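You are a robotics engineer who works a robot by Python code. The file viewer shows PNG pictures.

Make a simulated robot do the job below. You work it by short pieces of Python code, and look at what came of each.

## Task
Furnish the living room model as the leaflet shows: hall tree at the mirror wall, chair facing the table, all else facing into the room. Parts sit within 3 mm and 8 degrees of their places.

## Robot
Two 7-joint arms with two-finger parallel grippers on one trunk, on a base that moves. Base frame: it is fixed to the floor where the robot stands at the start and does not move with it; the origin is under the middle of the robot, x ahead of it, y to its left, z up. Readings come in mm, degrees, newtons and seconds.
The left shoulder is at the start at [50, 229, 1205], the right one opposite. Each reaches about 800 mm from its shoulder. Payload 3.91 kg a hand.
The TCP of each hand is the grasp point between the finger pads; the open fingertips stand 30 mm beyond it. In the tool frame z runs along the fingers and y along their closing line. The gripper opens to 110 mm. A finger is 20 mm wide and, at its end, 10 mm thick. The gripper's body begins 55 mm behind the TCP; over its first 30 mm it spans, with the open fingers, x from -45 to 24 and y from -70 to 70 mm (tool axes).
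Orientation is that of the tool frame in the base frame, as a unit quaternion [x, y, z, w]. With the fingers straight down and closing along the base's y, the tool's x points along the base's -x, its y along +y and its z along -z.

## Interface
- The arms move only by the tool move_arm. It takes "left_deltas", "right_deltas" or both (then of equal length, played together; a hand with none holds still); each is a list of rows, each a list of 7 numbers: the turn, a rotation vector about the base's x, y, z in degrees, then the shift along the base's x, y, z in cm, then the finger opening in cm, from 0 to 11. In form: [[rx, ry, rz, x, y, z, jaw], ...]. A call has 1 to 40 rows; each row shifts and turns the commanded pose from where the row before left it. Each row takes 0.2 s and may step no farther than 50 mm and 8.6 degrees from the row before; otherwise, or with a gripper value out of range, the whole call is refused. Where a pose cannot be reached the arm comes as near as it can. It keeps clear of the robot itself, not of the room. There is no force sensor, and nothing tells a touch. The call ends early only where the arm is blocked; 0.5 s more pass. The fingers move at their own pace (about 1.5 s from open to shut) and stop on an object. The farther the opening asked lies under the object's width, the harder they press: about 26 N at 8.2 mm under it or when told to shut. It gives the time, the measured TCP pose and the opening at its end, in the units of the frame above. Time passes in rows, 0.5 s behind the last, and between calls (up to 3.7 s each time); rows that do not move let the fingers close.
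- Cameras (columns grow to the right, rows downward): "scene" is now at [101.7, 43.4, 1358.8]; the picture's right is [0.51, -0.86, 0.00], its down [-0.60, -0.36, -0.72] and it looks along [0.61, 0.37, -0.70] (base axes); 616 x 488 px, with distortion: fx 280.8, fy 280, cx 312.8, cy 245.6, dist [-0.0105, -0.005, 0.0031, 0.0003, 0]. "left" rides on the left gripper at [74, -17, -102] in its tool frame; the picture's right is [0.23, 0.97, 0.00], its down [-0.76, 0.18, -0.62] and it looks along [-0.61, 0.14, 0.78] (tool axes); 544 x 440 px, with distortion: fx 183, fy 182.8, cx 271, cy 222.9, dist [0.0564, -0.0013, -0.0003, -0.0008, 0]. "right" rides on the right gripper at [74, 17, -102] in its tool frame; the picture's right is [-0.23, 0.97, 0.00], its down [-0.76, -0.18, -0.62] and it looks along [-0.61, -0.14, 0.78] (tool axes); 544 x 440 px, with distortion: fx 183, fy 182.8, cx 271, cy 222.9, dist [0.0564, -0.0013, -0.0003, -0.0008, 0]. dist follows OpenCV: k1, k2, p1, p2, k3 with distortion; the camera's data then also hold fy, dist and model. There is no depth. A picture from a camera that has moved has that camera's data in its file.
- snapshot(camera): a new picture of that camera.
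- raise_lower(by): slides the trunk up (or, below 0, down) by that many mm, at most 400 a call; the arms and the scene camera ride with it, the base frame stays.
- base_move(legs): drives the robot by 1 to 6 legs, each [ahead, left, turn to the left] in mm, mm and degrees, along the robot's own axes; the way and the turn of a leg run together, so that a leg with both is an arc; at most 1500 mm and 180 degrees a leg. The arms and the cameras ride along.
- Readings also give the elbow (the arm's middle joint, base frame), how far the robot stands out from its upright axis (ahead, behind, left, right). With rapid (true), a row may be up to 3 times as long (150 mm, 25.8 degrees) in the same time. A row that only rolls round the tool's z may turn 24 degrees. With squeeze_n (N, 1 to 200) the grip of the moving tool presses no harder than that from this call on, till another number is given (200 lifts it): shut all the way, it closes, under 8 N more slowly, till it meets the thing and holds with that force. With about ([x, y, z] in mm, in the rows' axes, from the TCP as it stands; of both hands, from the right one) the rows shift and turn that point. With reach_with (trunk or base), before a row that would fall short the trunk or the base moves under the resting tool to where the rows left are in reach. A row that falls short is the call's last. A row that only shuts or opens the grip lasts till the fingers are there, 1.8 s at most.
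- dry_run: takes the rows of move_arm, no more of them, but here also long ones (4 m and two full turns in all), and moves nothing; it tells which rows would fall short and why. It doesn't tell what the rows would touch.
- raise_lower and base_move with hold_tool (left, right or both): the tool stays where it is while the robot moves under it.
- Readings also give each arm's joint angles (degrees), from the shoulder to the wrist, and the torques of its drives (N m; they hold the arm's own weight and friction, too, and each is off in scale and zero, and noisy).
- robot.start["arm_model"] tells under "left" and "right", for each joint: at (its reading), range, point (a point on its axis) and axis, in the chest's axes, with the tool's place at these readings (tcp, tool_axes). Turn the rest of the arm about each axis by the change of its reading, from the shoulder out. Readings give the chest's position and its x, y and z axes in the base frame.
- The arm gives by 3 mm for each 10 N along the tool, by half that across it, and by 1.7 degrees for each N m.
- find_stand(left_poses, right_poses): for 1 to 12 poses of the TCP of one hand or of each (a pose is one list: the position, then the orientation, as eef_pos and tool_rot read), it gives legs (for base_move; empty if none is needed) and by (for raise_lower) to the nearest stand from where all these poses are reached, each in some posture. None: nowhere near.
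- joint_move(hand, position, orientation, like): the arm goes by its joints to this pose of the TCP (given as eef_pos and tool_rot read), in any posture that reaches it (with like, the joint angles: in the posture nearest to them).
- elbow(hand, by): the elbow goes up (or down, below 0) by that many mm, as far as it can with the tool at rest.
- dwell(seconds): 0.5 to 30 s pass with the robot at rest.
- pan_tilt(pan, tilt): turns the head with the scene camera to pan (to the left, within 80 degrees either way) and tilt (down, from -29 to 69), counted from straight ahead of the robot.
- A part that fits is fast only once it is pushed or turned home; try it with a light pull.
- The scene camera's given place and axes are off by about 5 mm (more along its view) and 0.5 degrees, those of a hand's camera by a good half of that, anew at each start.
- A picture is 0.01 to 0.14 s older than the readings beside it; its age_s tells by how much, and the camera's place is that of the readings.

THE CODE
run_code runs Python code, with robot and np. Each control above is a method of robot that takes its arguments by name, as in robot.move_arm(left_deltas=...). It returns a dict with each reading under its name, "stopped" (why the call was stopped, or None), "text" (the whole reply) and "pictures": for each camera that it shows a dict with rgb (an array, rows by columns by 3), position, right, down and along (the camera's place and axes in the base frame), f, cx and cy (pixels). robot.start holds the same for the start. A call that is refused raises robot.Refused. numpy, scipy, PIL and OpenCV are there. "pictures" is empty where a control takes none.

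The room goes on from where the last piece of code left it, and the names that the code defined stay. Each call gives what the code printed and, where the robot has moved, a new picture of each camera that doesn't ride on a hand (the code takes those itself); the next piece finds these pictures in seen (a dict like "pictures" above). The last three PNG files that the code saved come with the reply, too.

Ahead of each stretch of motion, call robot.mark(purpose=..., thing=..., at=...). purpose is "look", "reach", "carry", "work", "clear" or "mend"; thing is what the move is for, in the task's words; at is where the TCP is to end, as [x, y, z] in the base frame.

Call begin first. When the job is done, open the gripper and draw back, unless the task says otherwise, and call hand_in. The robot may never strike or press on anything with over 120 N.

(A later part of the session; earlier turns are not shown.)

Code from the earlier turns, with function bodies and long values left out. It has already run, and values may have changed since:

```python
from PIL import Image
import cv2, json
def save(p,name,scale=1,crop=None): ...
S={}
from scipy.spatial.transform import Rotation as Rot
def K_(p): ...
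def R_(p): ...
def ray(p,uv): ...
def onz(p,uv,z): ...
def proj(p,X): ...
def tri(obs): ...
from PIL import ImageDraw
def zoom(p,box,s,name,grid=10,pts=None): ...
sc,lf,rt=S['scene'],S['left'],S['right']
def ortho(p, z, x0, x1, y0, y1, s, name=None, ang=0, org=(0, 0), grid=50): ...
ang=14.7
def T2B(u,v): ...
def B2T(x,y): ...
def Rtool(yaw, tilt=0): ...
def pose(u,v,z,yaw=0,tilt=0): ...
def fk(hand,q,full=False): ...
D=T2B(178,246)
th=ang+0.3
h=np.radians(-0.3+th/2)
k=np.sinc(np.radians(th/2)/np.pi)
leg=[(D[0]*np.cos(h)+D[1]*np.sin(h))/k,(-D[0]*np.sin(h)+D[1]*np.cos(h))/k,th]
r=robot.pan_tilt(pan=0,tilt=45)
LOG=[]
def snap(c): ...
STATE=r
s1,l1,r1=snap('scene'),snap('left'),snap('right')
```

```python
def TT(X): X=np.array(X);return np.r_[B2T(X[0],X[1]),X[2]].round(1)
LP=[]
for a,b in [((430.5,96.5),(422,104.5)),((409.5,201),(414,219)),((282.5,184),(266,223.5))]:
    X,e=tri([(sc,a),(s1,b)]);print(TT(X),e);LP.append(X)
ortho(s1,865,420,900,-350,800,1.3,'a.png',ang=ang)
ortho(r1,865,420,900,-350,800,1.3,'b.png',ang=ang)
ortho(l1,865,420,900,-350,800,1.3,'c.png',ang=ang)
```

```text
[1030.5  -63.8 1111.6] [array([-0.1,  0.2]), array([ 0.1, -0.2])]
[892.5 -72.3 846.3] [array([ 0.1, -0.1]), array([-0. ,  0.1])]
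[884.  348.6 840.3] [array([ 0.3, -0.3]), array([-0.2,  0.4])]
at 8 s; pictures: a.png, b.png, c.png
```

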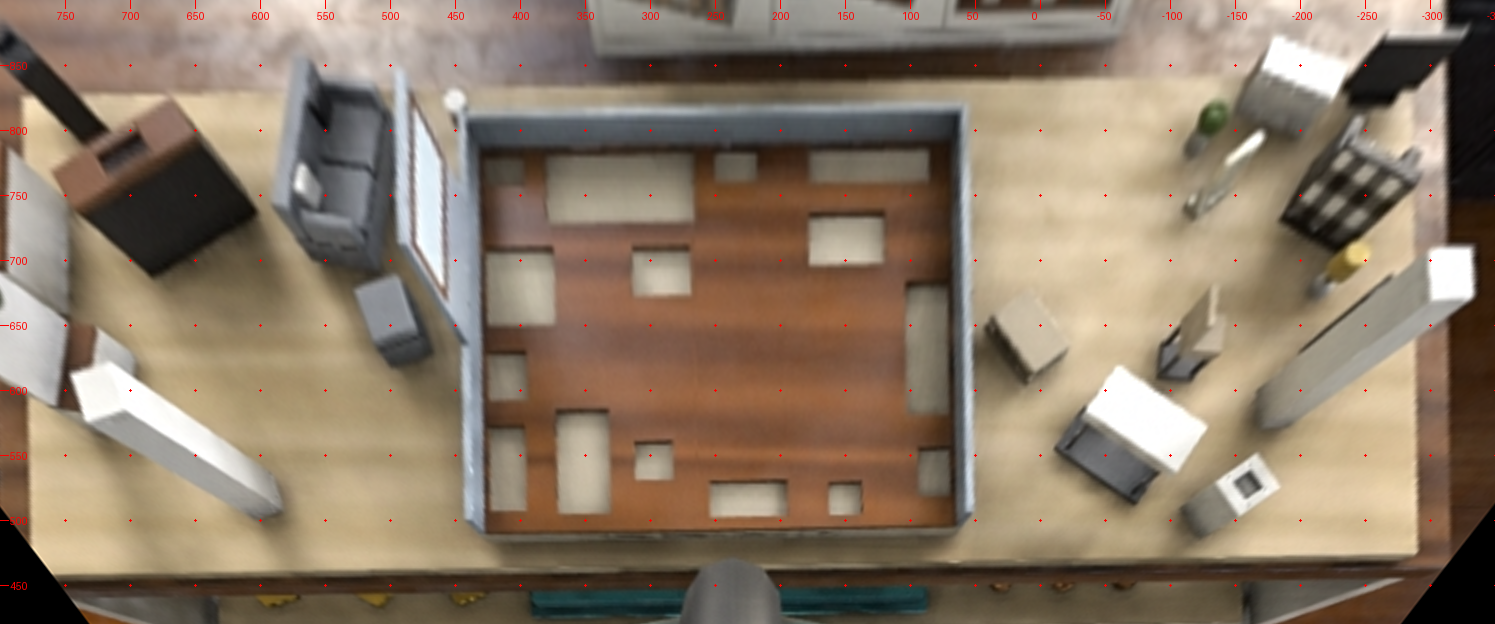

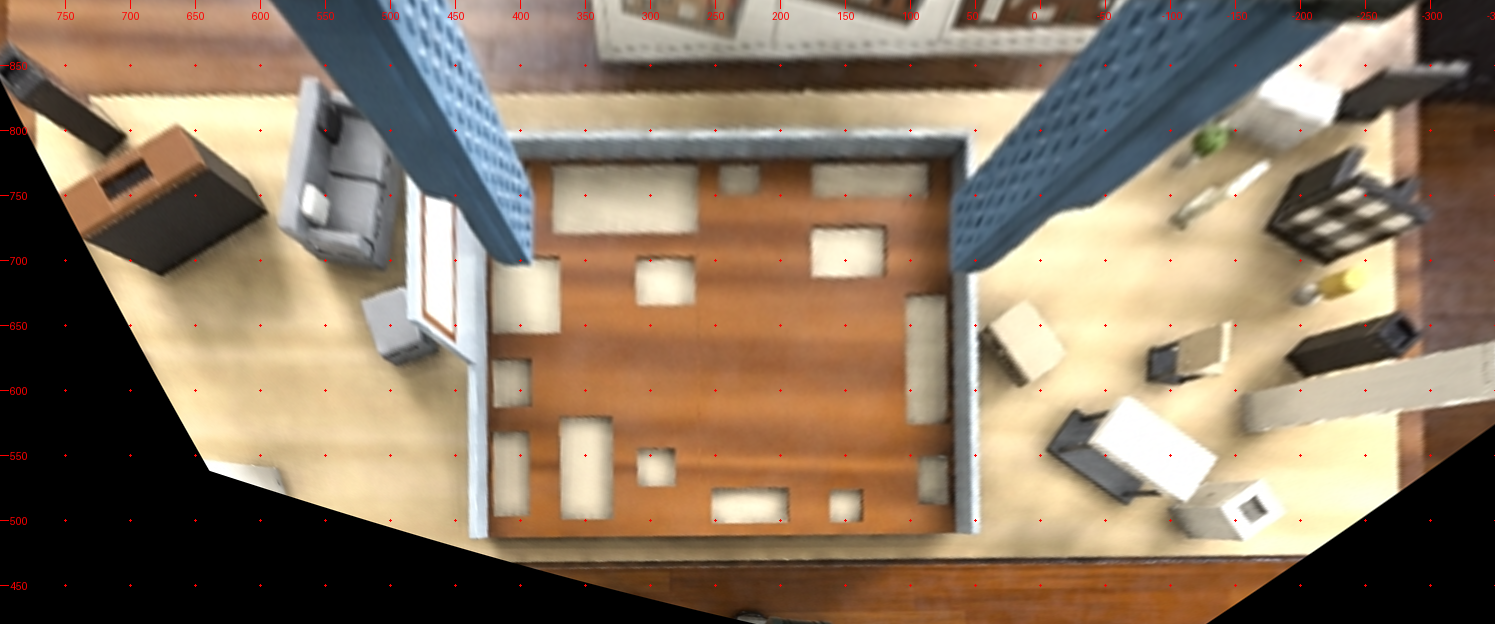

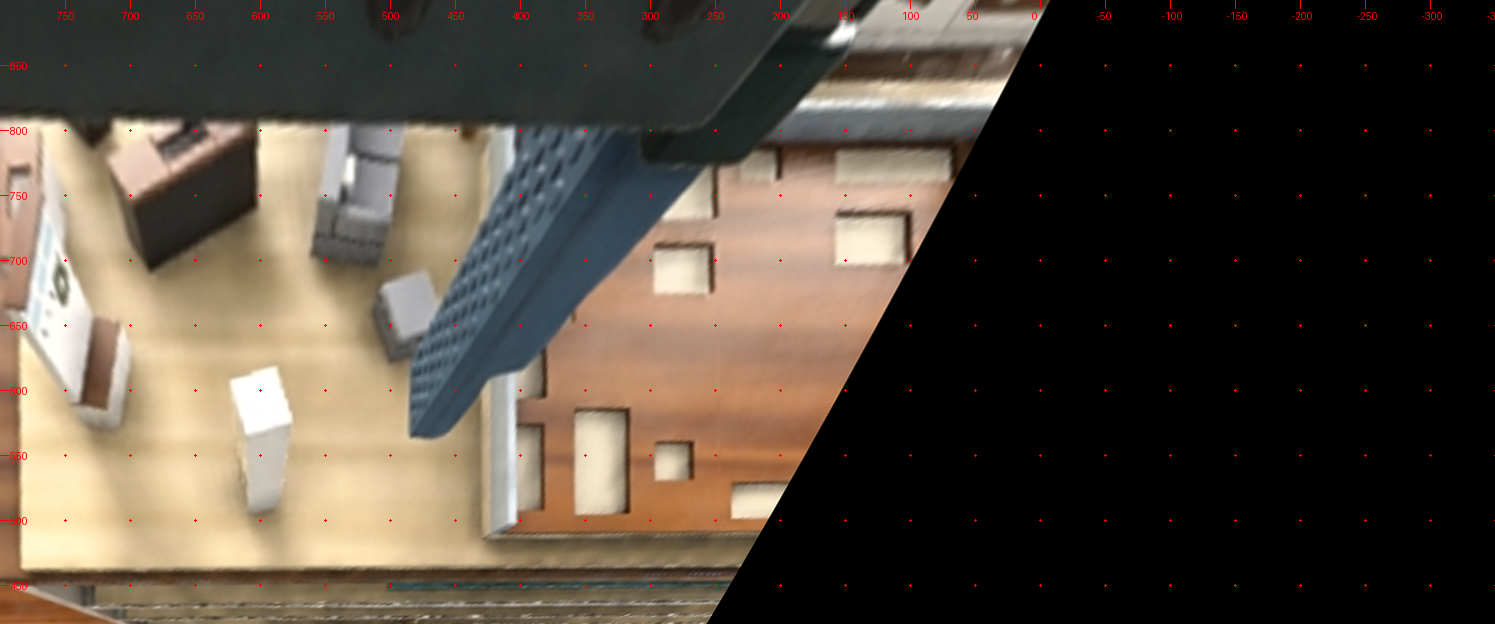

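```python
from scipy.interpolate import CubicSpline
from scipy.spatial.transform import Slerp
RT=Rot.from_euler('z',ang,degrees=True)
def P3(u,v,z): return RT.apply([u,v,z])
def RR(yaw=0,tilt=0,roll=0):
    # table-frame: yaw about z; tilt about closing line (fingers away from camera side); roll about tool x
    return RT*Rot.from_euler('z',yaw,degrees=True)*Rot.from_euler('y',-tilt,degrees=True)*Rot.from_euler('x',roll,degrees=True)*Rot.from_quat([0,1,0,0])
CAMT={}
for h,p in (('left',l1),('right',r1)):
    R=Rot.from_quat(STATE[h+'_tool_rot']); 
    print(h,R.inv().apply(p['position']-np.array(STATE[h+'_eef_pos'])),(R.inv().as_matrix()@R_(p).T).T.round(4))
    R=Rot.from_quat(robot.start[h+'_tool_rot']);q=S[h]
    print(h,R.inv().apply(q['position']-np.array(robot.start[h+'_eef_pos'])),(R.inv().as_matrix()@R_(q).T).T.round(4))
    CAMT[h]=(np.array([74,-17 if h=='left' else 17,-102.]),(Rot.from_quat(STATE[h+'_tool_rot']).inv().as_matrix()@R_(p).T).T)
def vcam(h,P,R):
    t,A=CAMT[h];ax=R.apply(A);q=dict(S[h]);q.update(position=P+R.apply(t),right=ax[0],down=ax[1],along=ax[2]);return q
def LF(a,b): # a: 0 left..1 right, b: 0 bottom..1 top
    return P3(877+b*140,345-a*412,858+b*254)
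def preview(h,P,R):
    q=vcam(h,P,R);im=Image.fromarray(S[h]['rgb']//2);d=ImageDraw.Draw(im)
    for a in [.03,.345,.66,.975]:
        d.line([tuple(x) for x in proj(q,[LF(a,b) for b in np.linspace(.03,.88,10)])],fill=(255,255,0))
    for b in [.03,.455,.88]:
        d.line([tuple(x) for x in proj(q,[LF(a,b) for a in np.linspace(.03,.975,10)])],fill=(255,255,0))
    return im
c=[(880,110,1090,0,45),(860,110,1090,0,45),(880,110,1120,0,35),(870,110,1060,10,55),(860,110,1030,10,45),(830,120,1000,10,45)]
W=Image.new('RGB',(544*3,880))
for i,(u,v,z,y,t) in enumerate(c): W.paste(preview('right',P3(u,v,z),RR(y,t)),(544*(i%3),440*(i//3)))
W.save('a.png')
```

```text
left [  73.11735861  -18.10364246 -104.1       ] [[ 2.281e-01  9.736e-01  3.000e-04]
 [-7.610e-01  1.786e-01 -6.238e-01]
 [-6.073e-01  1.421e-01  7.816e-01]]
left [  74.4         -17.20556579 -102.76579443] [[ 0.2267  0.974  -0.0029]
 [-0.7619  0.1755 -0.6235]
 [-0.6067  0.1435  0.7819]]
right [  73.0485577    18.27671247 -101.5       ] [[-2.278e-01  9.737e-01 -5.000e-04]
 [-7.620e-01 -1.785e-01 -6.224e-01]
 [-6.062e-01 -1.414e-01  7.827e-01]]
right [  73.66525263   17.44736525 -100.        ] [[-2.303e-01  9.730e-01  2.000e-04]
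 [-7.607e-01 -1.799e-01 -6.236e-01]
 [-6.067e-01 -1.438e-01  7.817e-01]]
at 8 s; pictures: a.png
```

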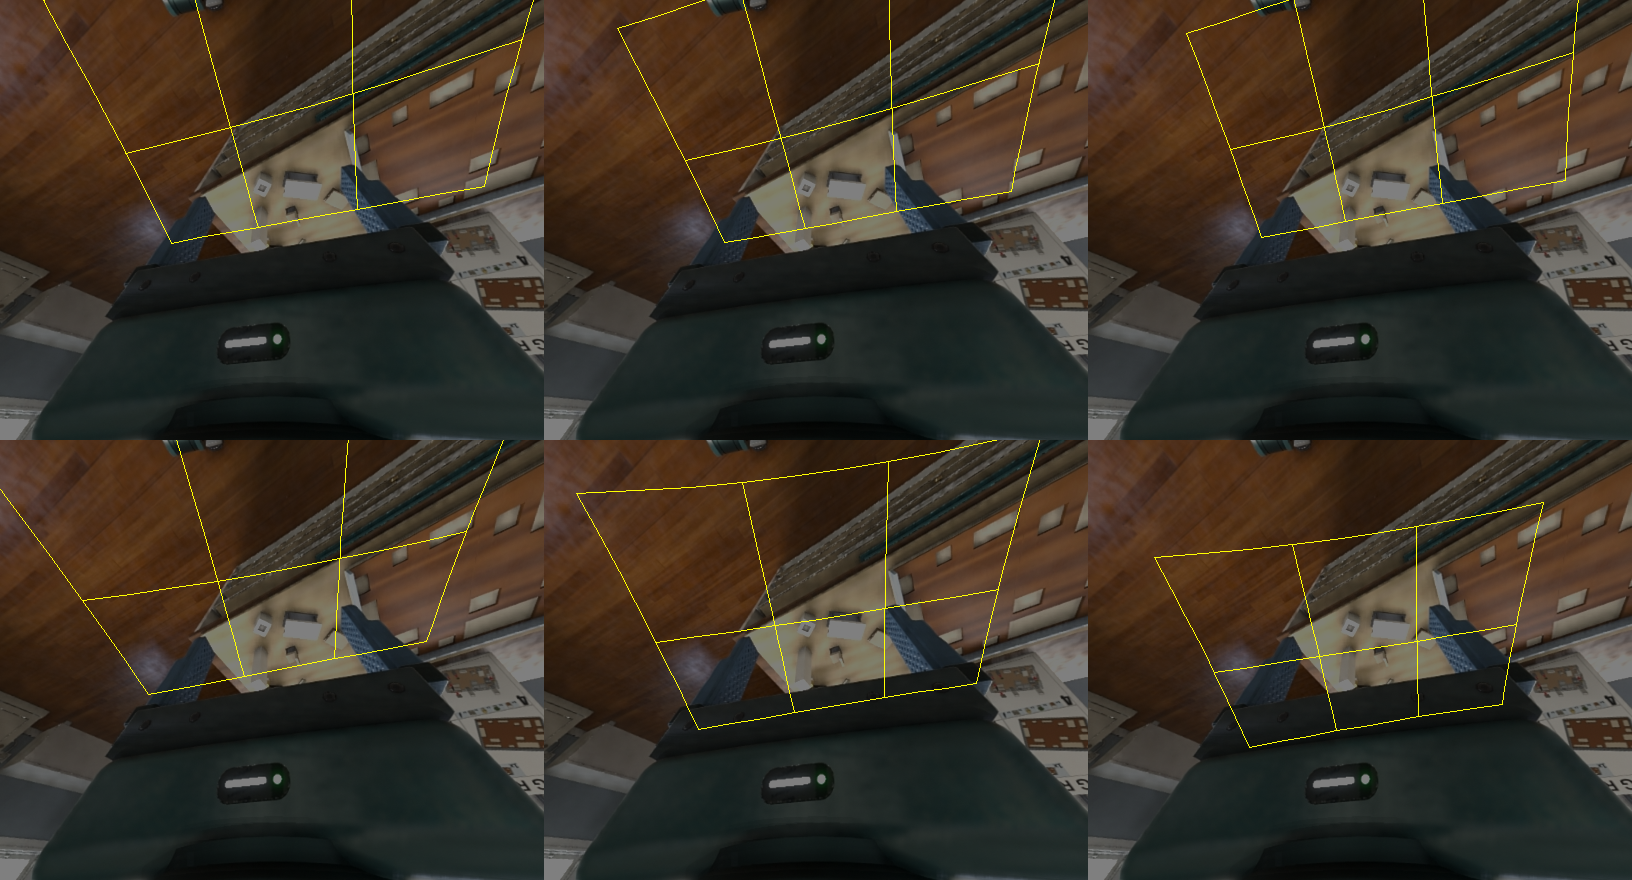

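```python
CMD={}
for h,p in (('left',l1),('right',r1)):
    R=RR(13.85-ang); CMD[h]=[p['position']-R.apply(CAMT[h][0]),R,110.]
    print(h,TT(CMD[h][0]))
def plan(h,wps,vmax=42,wmax=8,rad=40,start=None,end_slow=True,v0=.35):
    # wps: list of (P,R,jaw mm); returns rows and final pose
    P0,R0,j0=start or CMD[h]
    W=[(np.array(P0,float),R0,j0)]
    for P,R,j in wps: W.append((np.array(P,float) if P is not None else W[-1][0],R if R is not None else W[-1][1],j if j is not None else W[-1][2]))
    n=len(W);Ps=np.array([w[0] for w in W]);sl=Slerp(np.arange(n),Rot.concatenate([w[1] for w in W]));js=[w[2] for w in W]
    ts=np.linspace(0,n-1,200*(n-1)+1)
    pos=np.c_[[np.interp(ts,np.arange(n),Ps[:,k]) for k in range(3)]].T
    for i in range(1,n-1):
        la=np.linalg.norm(Ps[i]-Ps[i-1]);lb=np.linalg.norm(Ps[i+1]-Ps[i])
        if min(la,lb)<1e-3: continue
        fa=min(.45,rad/la);fb=min(.45,rad/lb)
        A=Ps[i]+(Ps[i-1]-Ps[i])*fa;B=Ps[i]+(Ps[i+1]-Ps[i])*fb
        m=(ts>=i-fa)&(ts<=i+fb);s=np.where(ts[m]<i,.5*(ts[m]-(i-fa))/fa,.5+.5*(ts[m]-i)/fb)[:,None]
        pos[m]=(1-s)**2*A+2*s*(1-s)*Ps[i]+s*s*B
    rs=sl(ts);da=np.degrees((rs[1:]*rs[:-1].inv()).magnitude());dp=np.linalg.norm(np.diff(pos,axis=0),axis=1)
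    c=np.r_[0,np.cumsum(np.maximum(np.maximum(dp/vmax,da/wmax),1e-9))];L=c[-1]
    N=1
    while True:
        k=np.arange(N);w=np.minimum(1,np.minimum(v0+.35*k,(.25+.3*(N-1-k)) if end_slow else 1))
        if w.sum()>=L: break
        N+=1
    cs=np.cumsum(w)/w.sum()*L;tt=np.clip(np.interp(cs,c,ts),0,n-1);tt[-1]=n-1
    rows=[];Pp,Rp=W[0][0],W[0][1]
    for t in tt:
        P=np.array([np.interp(t,ts,pos[:,k]) for k in range(3)]);R=sl(t)
        j=js[min(n-1,int(np.ceil(t-1e-9)))] 
        rows.append([float(x) for x in list(np.degrees((R*Rp.inv()).as_rotvec()))+list((P-Pp)/10)+[j/10]]);Pp,Rp=P,R
    return rows,[W[-1][0],W[-1][1],W[-1][2]]
def eul(R):
    M=(RT.inv()*R*Rot.from_quat([0,1,0,0]).inv()).as_euler('ZYX',degrees=True);return np.array([M[0],-M[1],M[2]]).round(2)
def report(r,hs):
    for h in hs:
        print(h,'cmd',TT(CMD[h][0]),eul(CMD[h][1]),'| got',TT(r[h+'_eef_pos']),eul(Rot.from_quat(r[h+'_tool_rot'])),'open',r[h+'_opening'],'q',r[h+'_joint angles'])
    print('t',r['clock'],'chest z',r['chest position'][2],'stopped:',r['stopped'])
def send(rows,ends,**kw):
    global STATE
    n=max(len(v) for v in rows.values())
    for h in rows: rows[h]=rows[h]+[[0,0,0,0,0,0,ends[h][2]/10]]*(n-len(rows[h]))
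    for i in range(0,n,40):
        r=robot.move_arm(**{h+'_deltas':rows[h][i:i+40] for h in rows},**kw);STATE=r
        if r['stopped']: break
    for h in rows: CMD[h]=ends[h]
    report(r,rows.keys())
    if r['stopped']:
        print(r['text'])
        raise RuntimeError('stopped')
    return r
def go(h,wps,hold=0,kw={},**k):
    rows,e=plan(h,wps,**k); rows+= [[0,0,0,0,0,0,e[2]/10]]*hold
    return send({h:rows},{h:e},**kw)
def dry(h,wps,**k):
    rows,e=plan(h,wps,**k)
    if len(rows)>40: rows,e=plan(h,wps,vmax=120,wmax=25)
    r=robot.dry_run(**{h+'_deltas':rows});print(len(rows),r['text']);return r
def snap(c):
    r=robot.snapshot(camera=c);p=r['pictures'][c];p['cam']=c;p['id']=len(LOG);p['st']={k:v for k,v in STATE.items() if k not in('pictures','text')}
    if c in CMD: p['cmd']=list(CMD[c])
    LOG.append(p);return p
wp=[(P3(890,80,1110),RR(0,45),110)]
dry('right',wp)
```

```text
left [ 457.3  622.5 1138.7]
right [ 581.7  262.2 1157.6]
11 every row is in reach
at 8 s; pictures: scene
```

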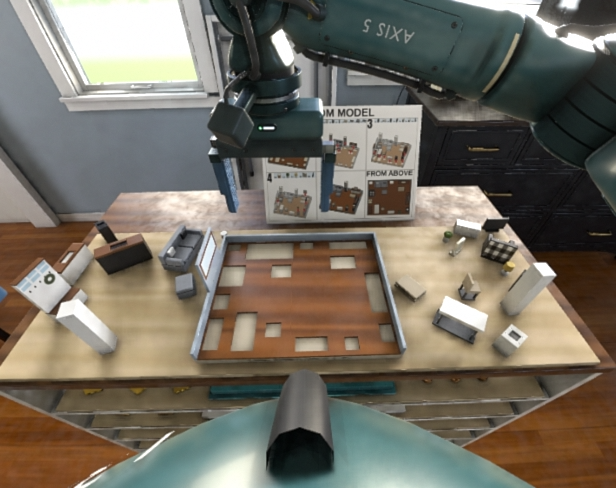

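```python
P=P3(875,90,1090)
robot.mark(purpose="look",thing="leaflet",at=list(P))
go('right',[(P,RR(3,45),110)])
r2=snap('right');s2=snap('scene')
def leafview(p,name,s=3.5,a0=0,a1=1,b0=0,b1=1):
    W=int(412*s*(a1-a0));H=int(290*s*(b1-b0))
    A,B=np.meshgrid(np.linspace(a0,a1,W),np.linspace(b1,b0,H))
    X=LF(0,0)+A.ravel()[:,None]*(LF(1,0)-LF(0,0))+B.ravel()[:,None]*(LF(0,1)-LF(0,0))
    uv=proj(p,X).astype(np.float32)
    Image.fromarray(cv2.remap(p['rgb'],uv[:,0].reshape(H,W),uv[:,1].reshape(H,W),cv2.INTER_LANCZOS4)).save(name)
leafview(r2,'a.png');save(r2,'b.png',2)
```

```text
right cmd [ 875.   90. 1090.] [ 3. 45. -0.] | got [ 874.2   88.5 1091.1] [ 3.32 44.95 -0.24] open 110.0 q [93.2, 22.3, -92.0, 65.7, -119.3, 57.4, -131.1]
t 11.0 chest z 1205.3 stopped: None
at 11 s; pictures: scene, a.png, b.png
```

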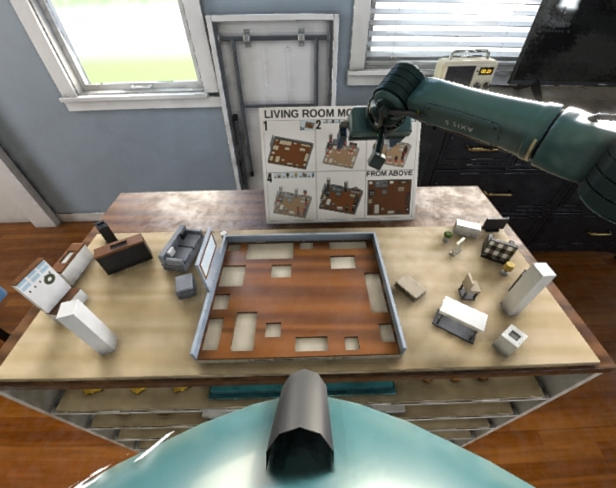

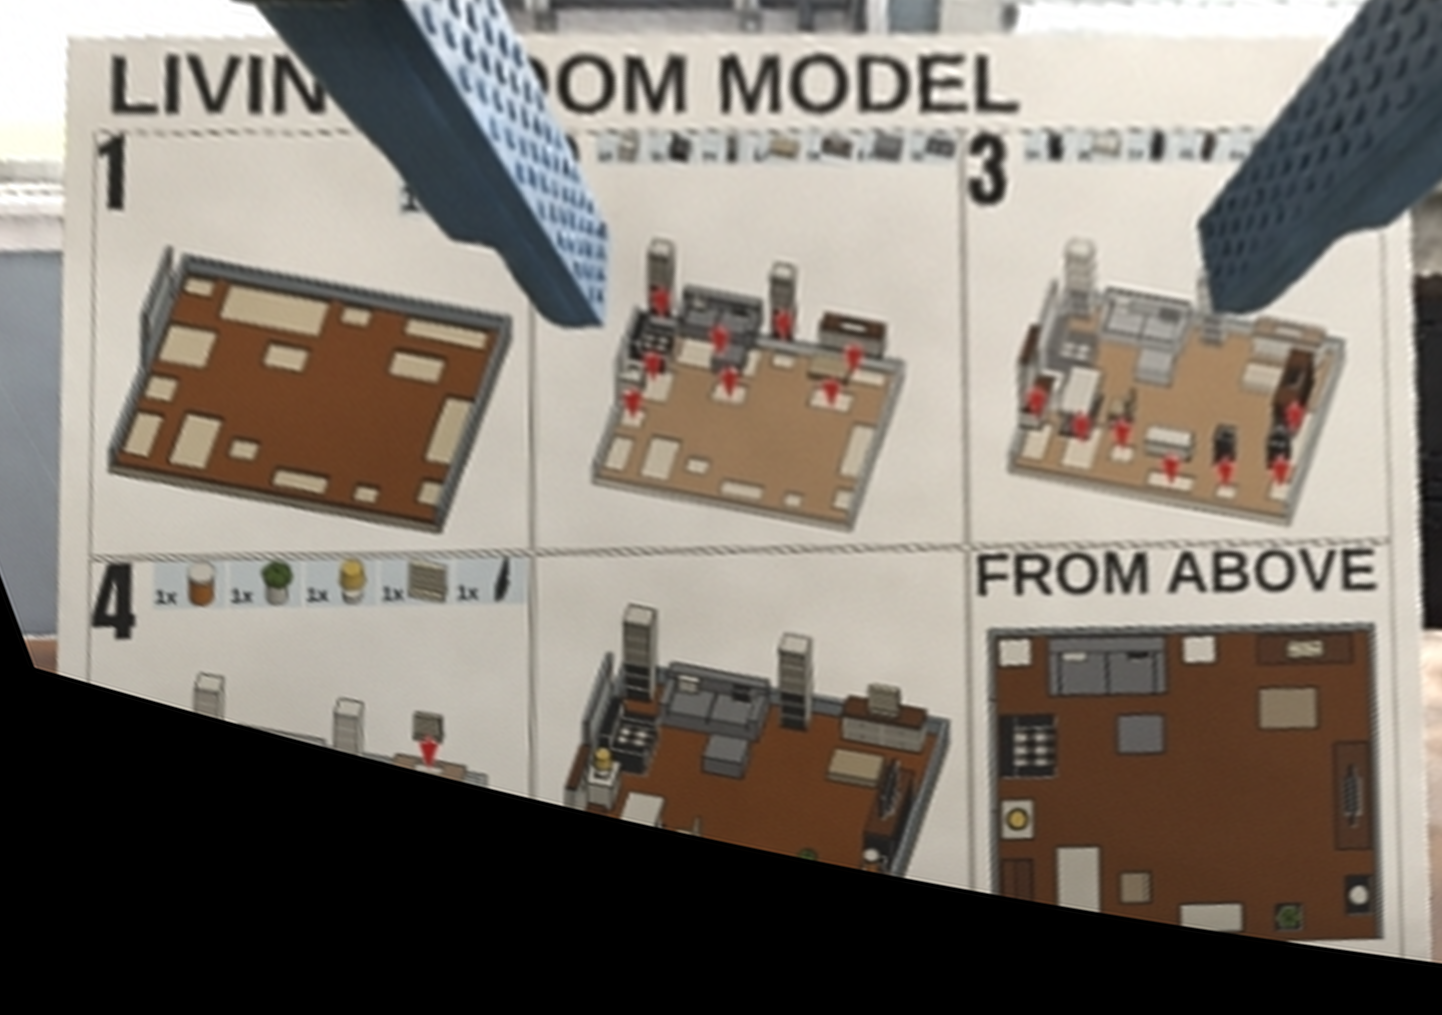

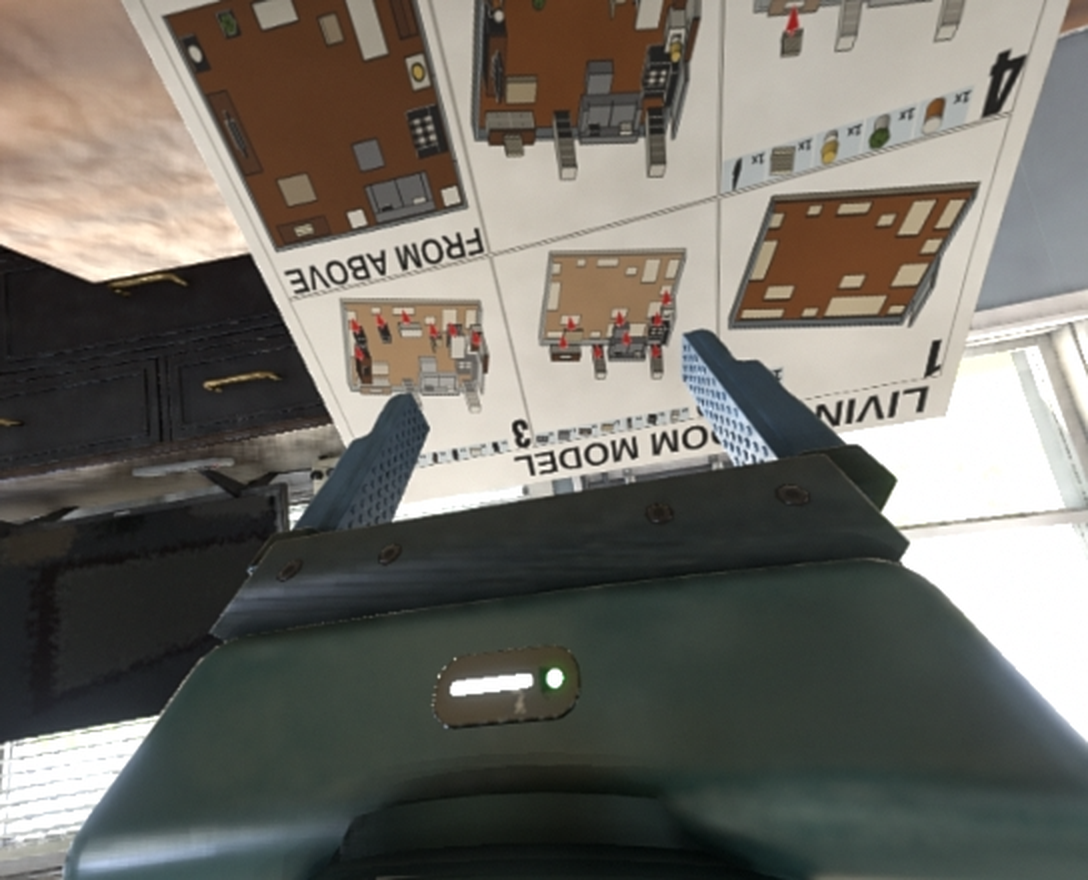

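```python
leafview(r2,'a.png',8,.36,.98,.44,.9)
leafview(r2,'b.png',6,.36,.98,.05,.47)
leafview(r2,'c.png',8,.05,.4,.15,.47)
```

```text
at 11 s; pictures: b.png, c.png
```

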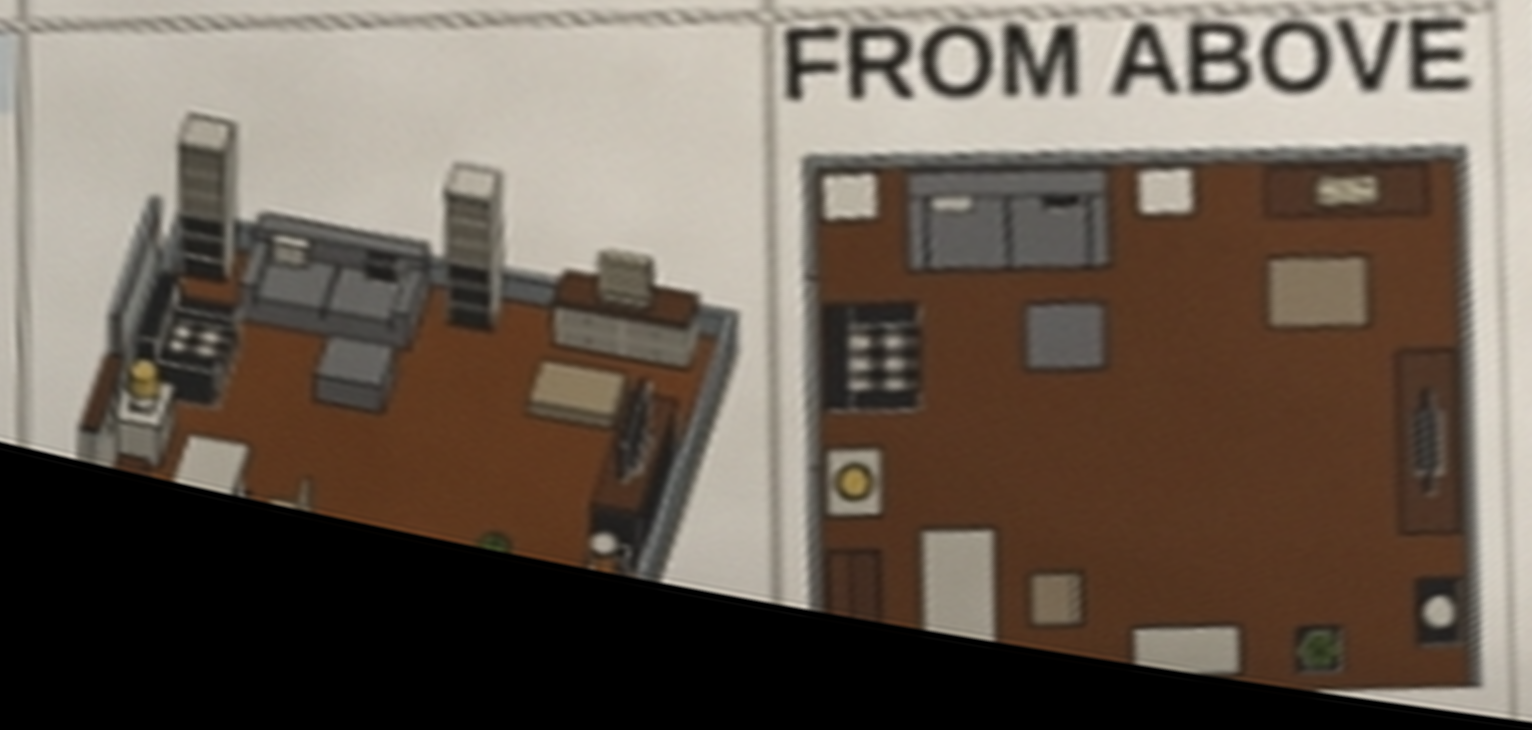

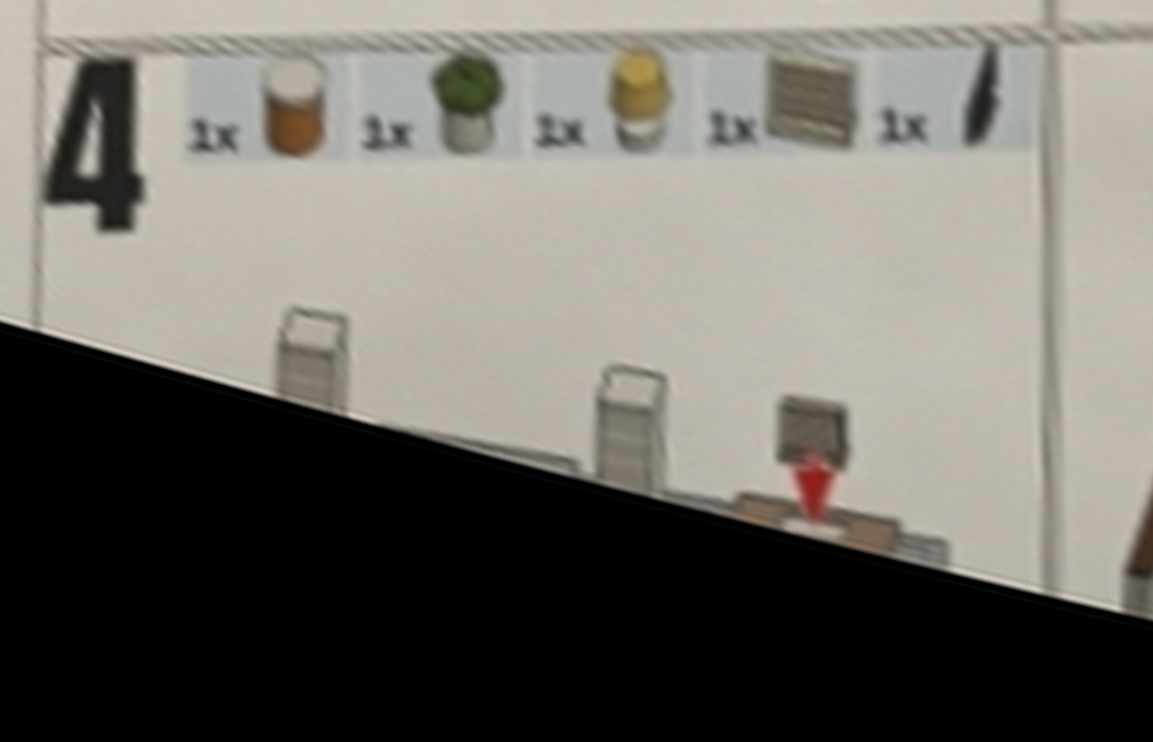

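```python
leafview(r2,'a.png',10,.38,.68,.46,.9)
leafview(r2,'b.png',10,.67,.97,.46,.9)
zoom(r1,(20,100,200,270),7,'c.png')
```

```text
at 11 s; pictures: a.png, b.png, c.png
```

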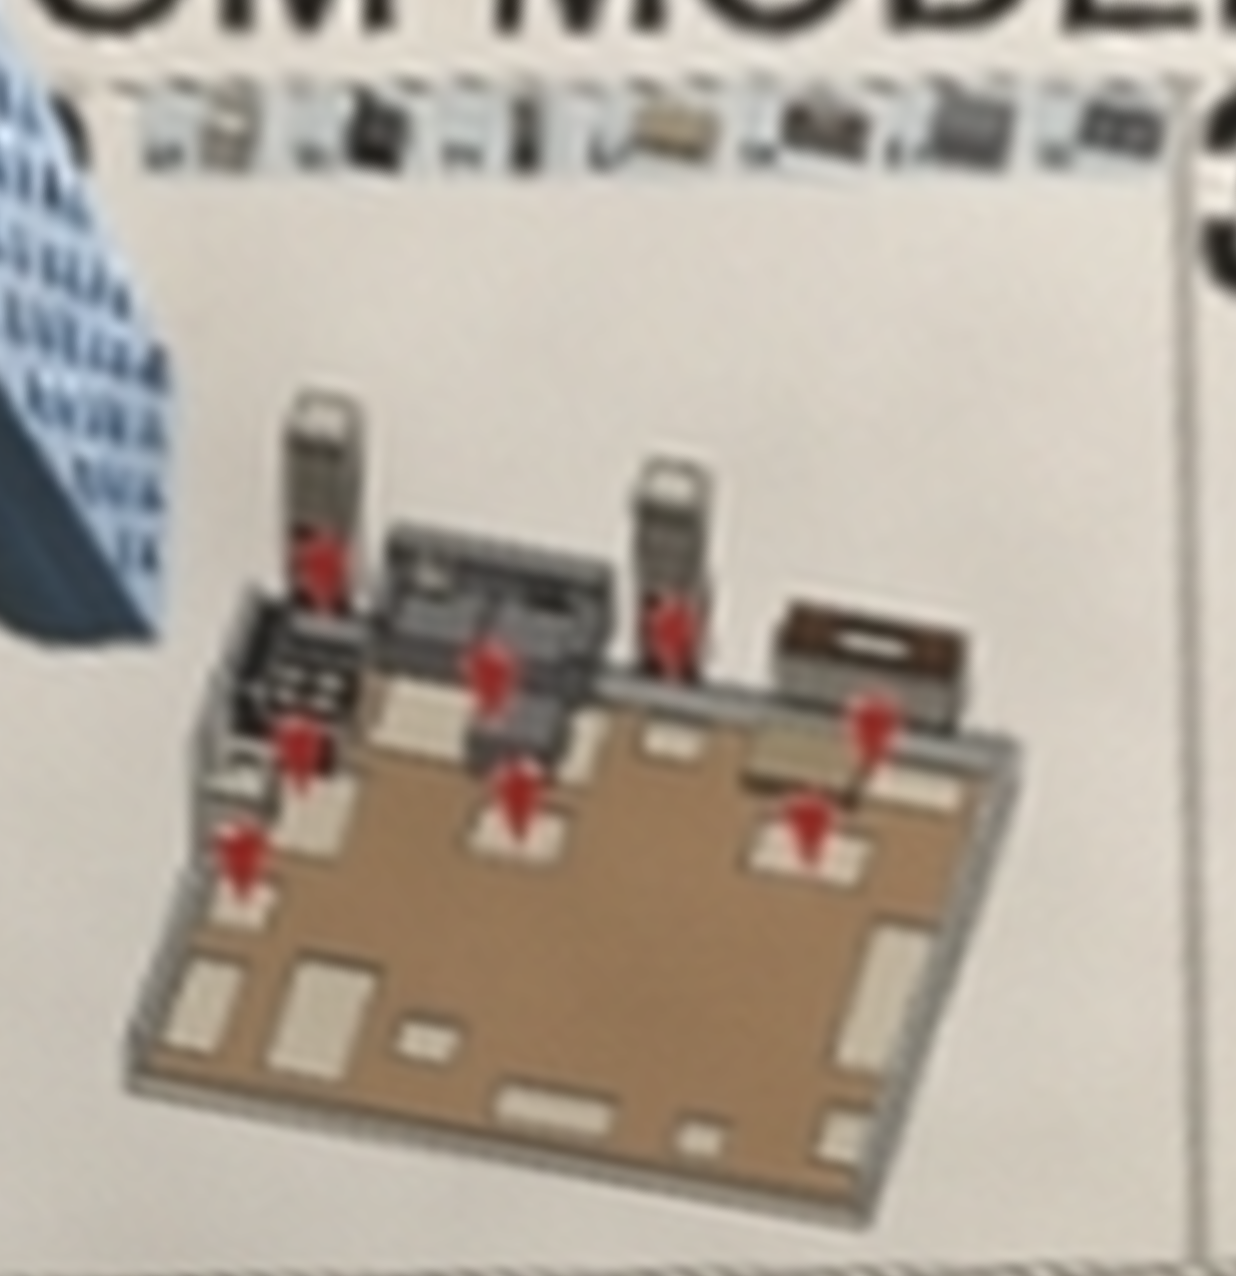

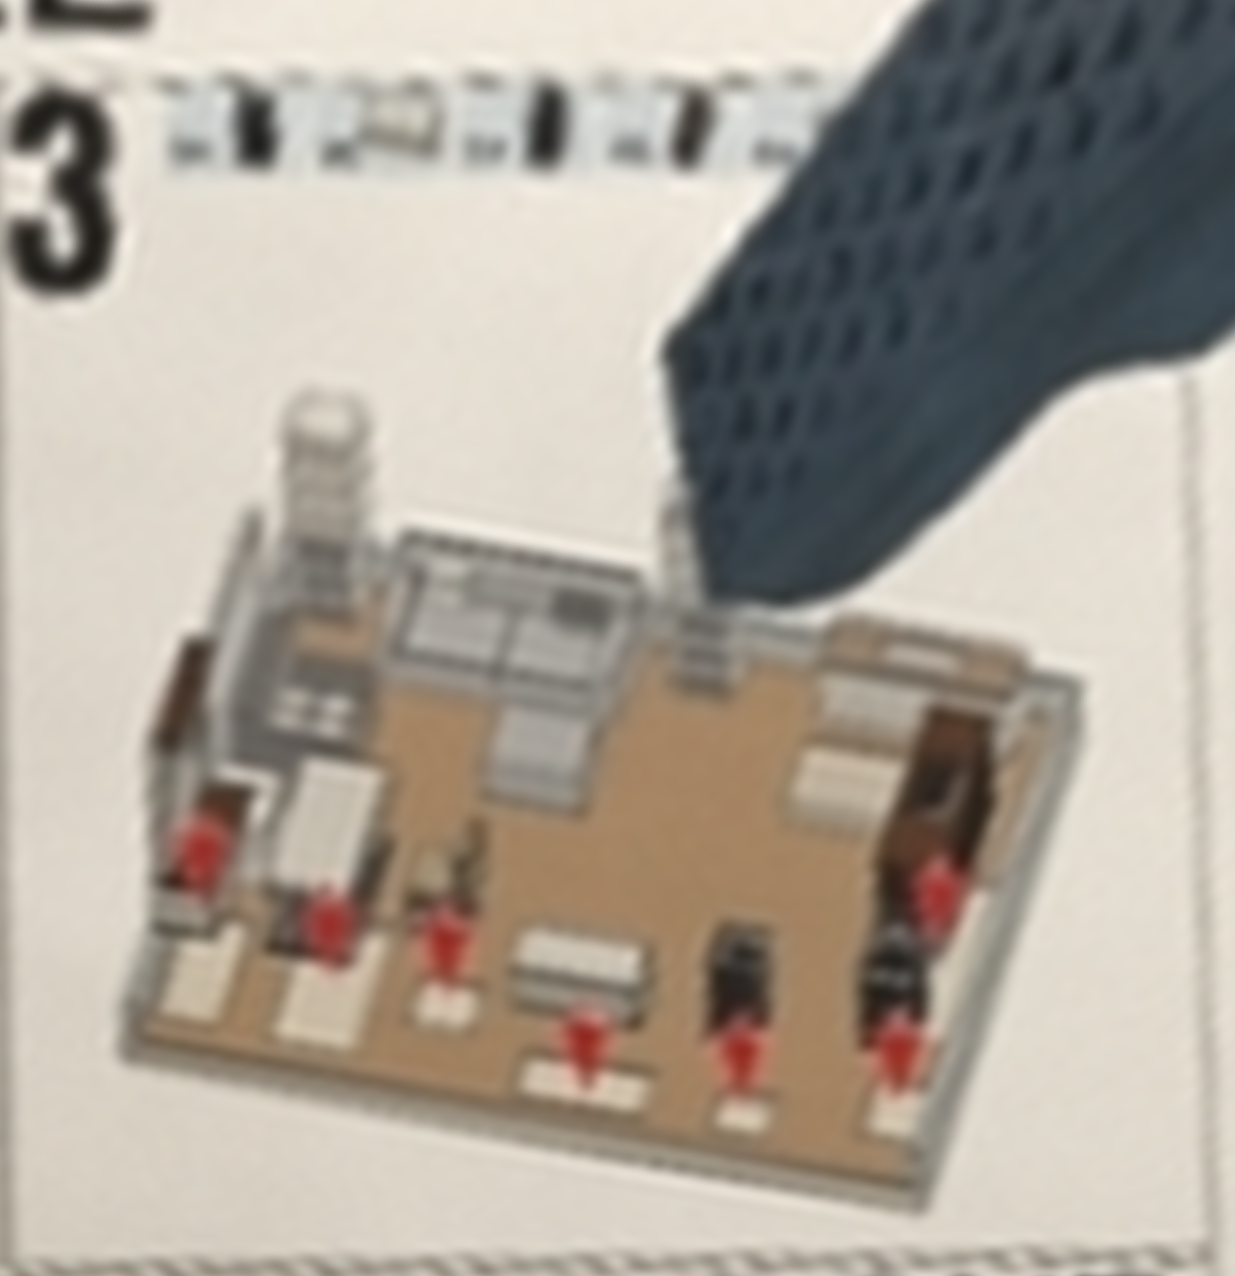

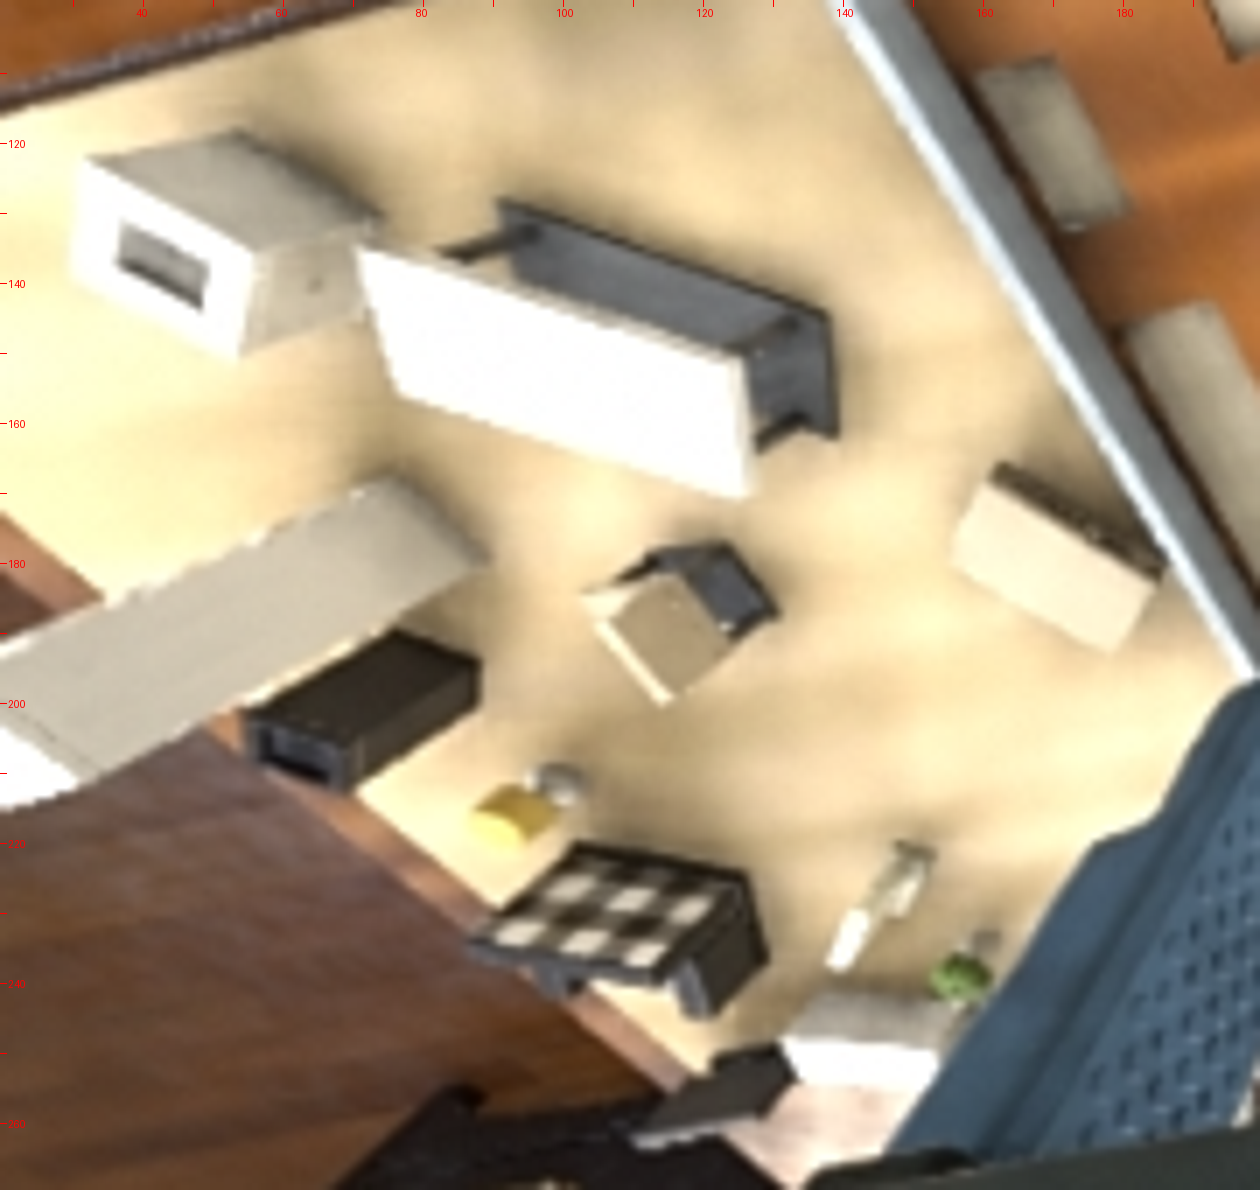

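```python
from scipy.optimize import least_squares
from scipy.ndimage import map_coordinates
# rough rectangles from plan view of s1 at z=865, rescaled to z=872
def o2t(px,py): return 900-py/1.3,800-px/1.3
rough={'bookL':(483,157,524,184),'sofa':(547,154,694,223),'bookR':(715,152,757,181),'sideboard':(809,149,929,182),'coffee':(808,211,885,267),'otto':(633,246,691,296),'arm':(484,247,555,326),'side':(488,350,527,401),'hall':(489,425,526,511),'table':(557,408,610,514),'chair':(635,440,673,480),'bench':(710,479,788,517),'pstand':(829,481,862,515),'endt':(918,447,953,495),'tvstand':(905,281,950,414)}
cs=TT(s1['position']);k=(cs[2]-872)/(cs[2]-865)
REC={}
for n,(a,b,c,d) in rough.items():
    u1,v1=o2t(a,b);u0,v0=o2t(c,d)
    REC[n]=np.array([cs[0]+(u0-cs[0])*k,cs[0]+(u1-cs[0])*k,cs[1]+(v0-cs[1])*k,cs[1]+(v1-cs[1])*k])
NAMES=list(REC)
# point-based start
C={'sc':sc,'lf':lf,'rt':rt,'s1':s1,'l1':l1,'r1':r1}
def drawrec(p,z,name,s=3,box=None):
    im=Image.fromarray(p['rgb']).resize((p['rgb'].shape[1]*s,p['rgb'].shape[0]*s),Image.BICUBIC);d=ImageDraw.Draw(im)
    for n,(u0,u1,v0,v1) in REC.items():
        q=(proj(p,[P3(u0,v0,z),P3(u1,v0,z),P3(u1,v1,z),P3(u0,v1,z),P3(u0,v0,z)])+.5)*s
        d.line([tuple(x) for x in q],fill=(0,255,0))
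    if box: im=im.crop([b*s for b in box])
    im.save(name)
drawrec(l1,872,'a.png',5,(0,60,220,260));drawrec(r1,872,'b.png',5,(130,0,390,240));drawrec(rt,872,'c.png',5,(330,20,544,240))
```

```text
at 11 s; pictures: a.png, b.png, c.png
```

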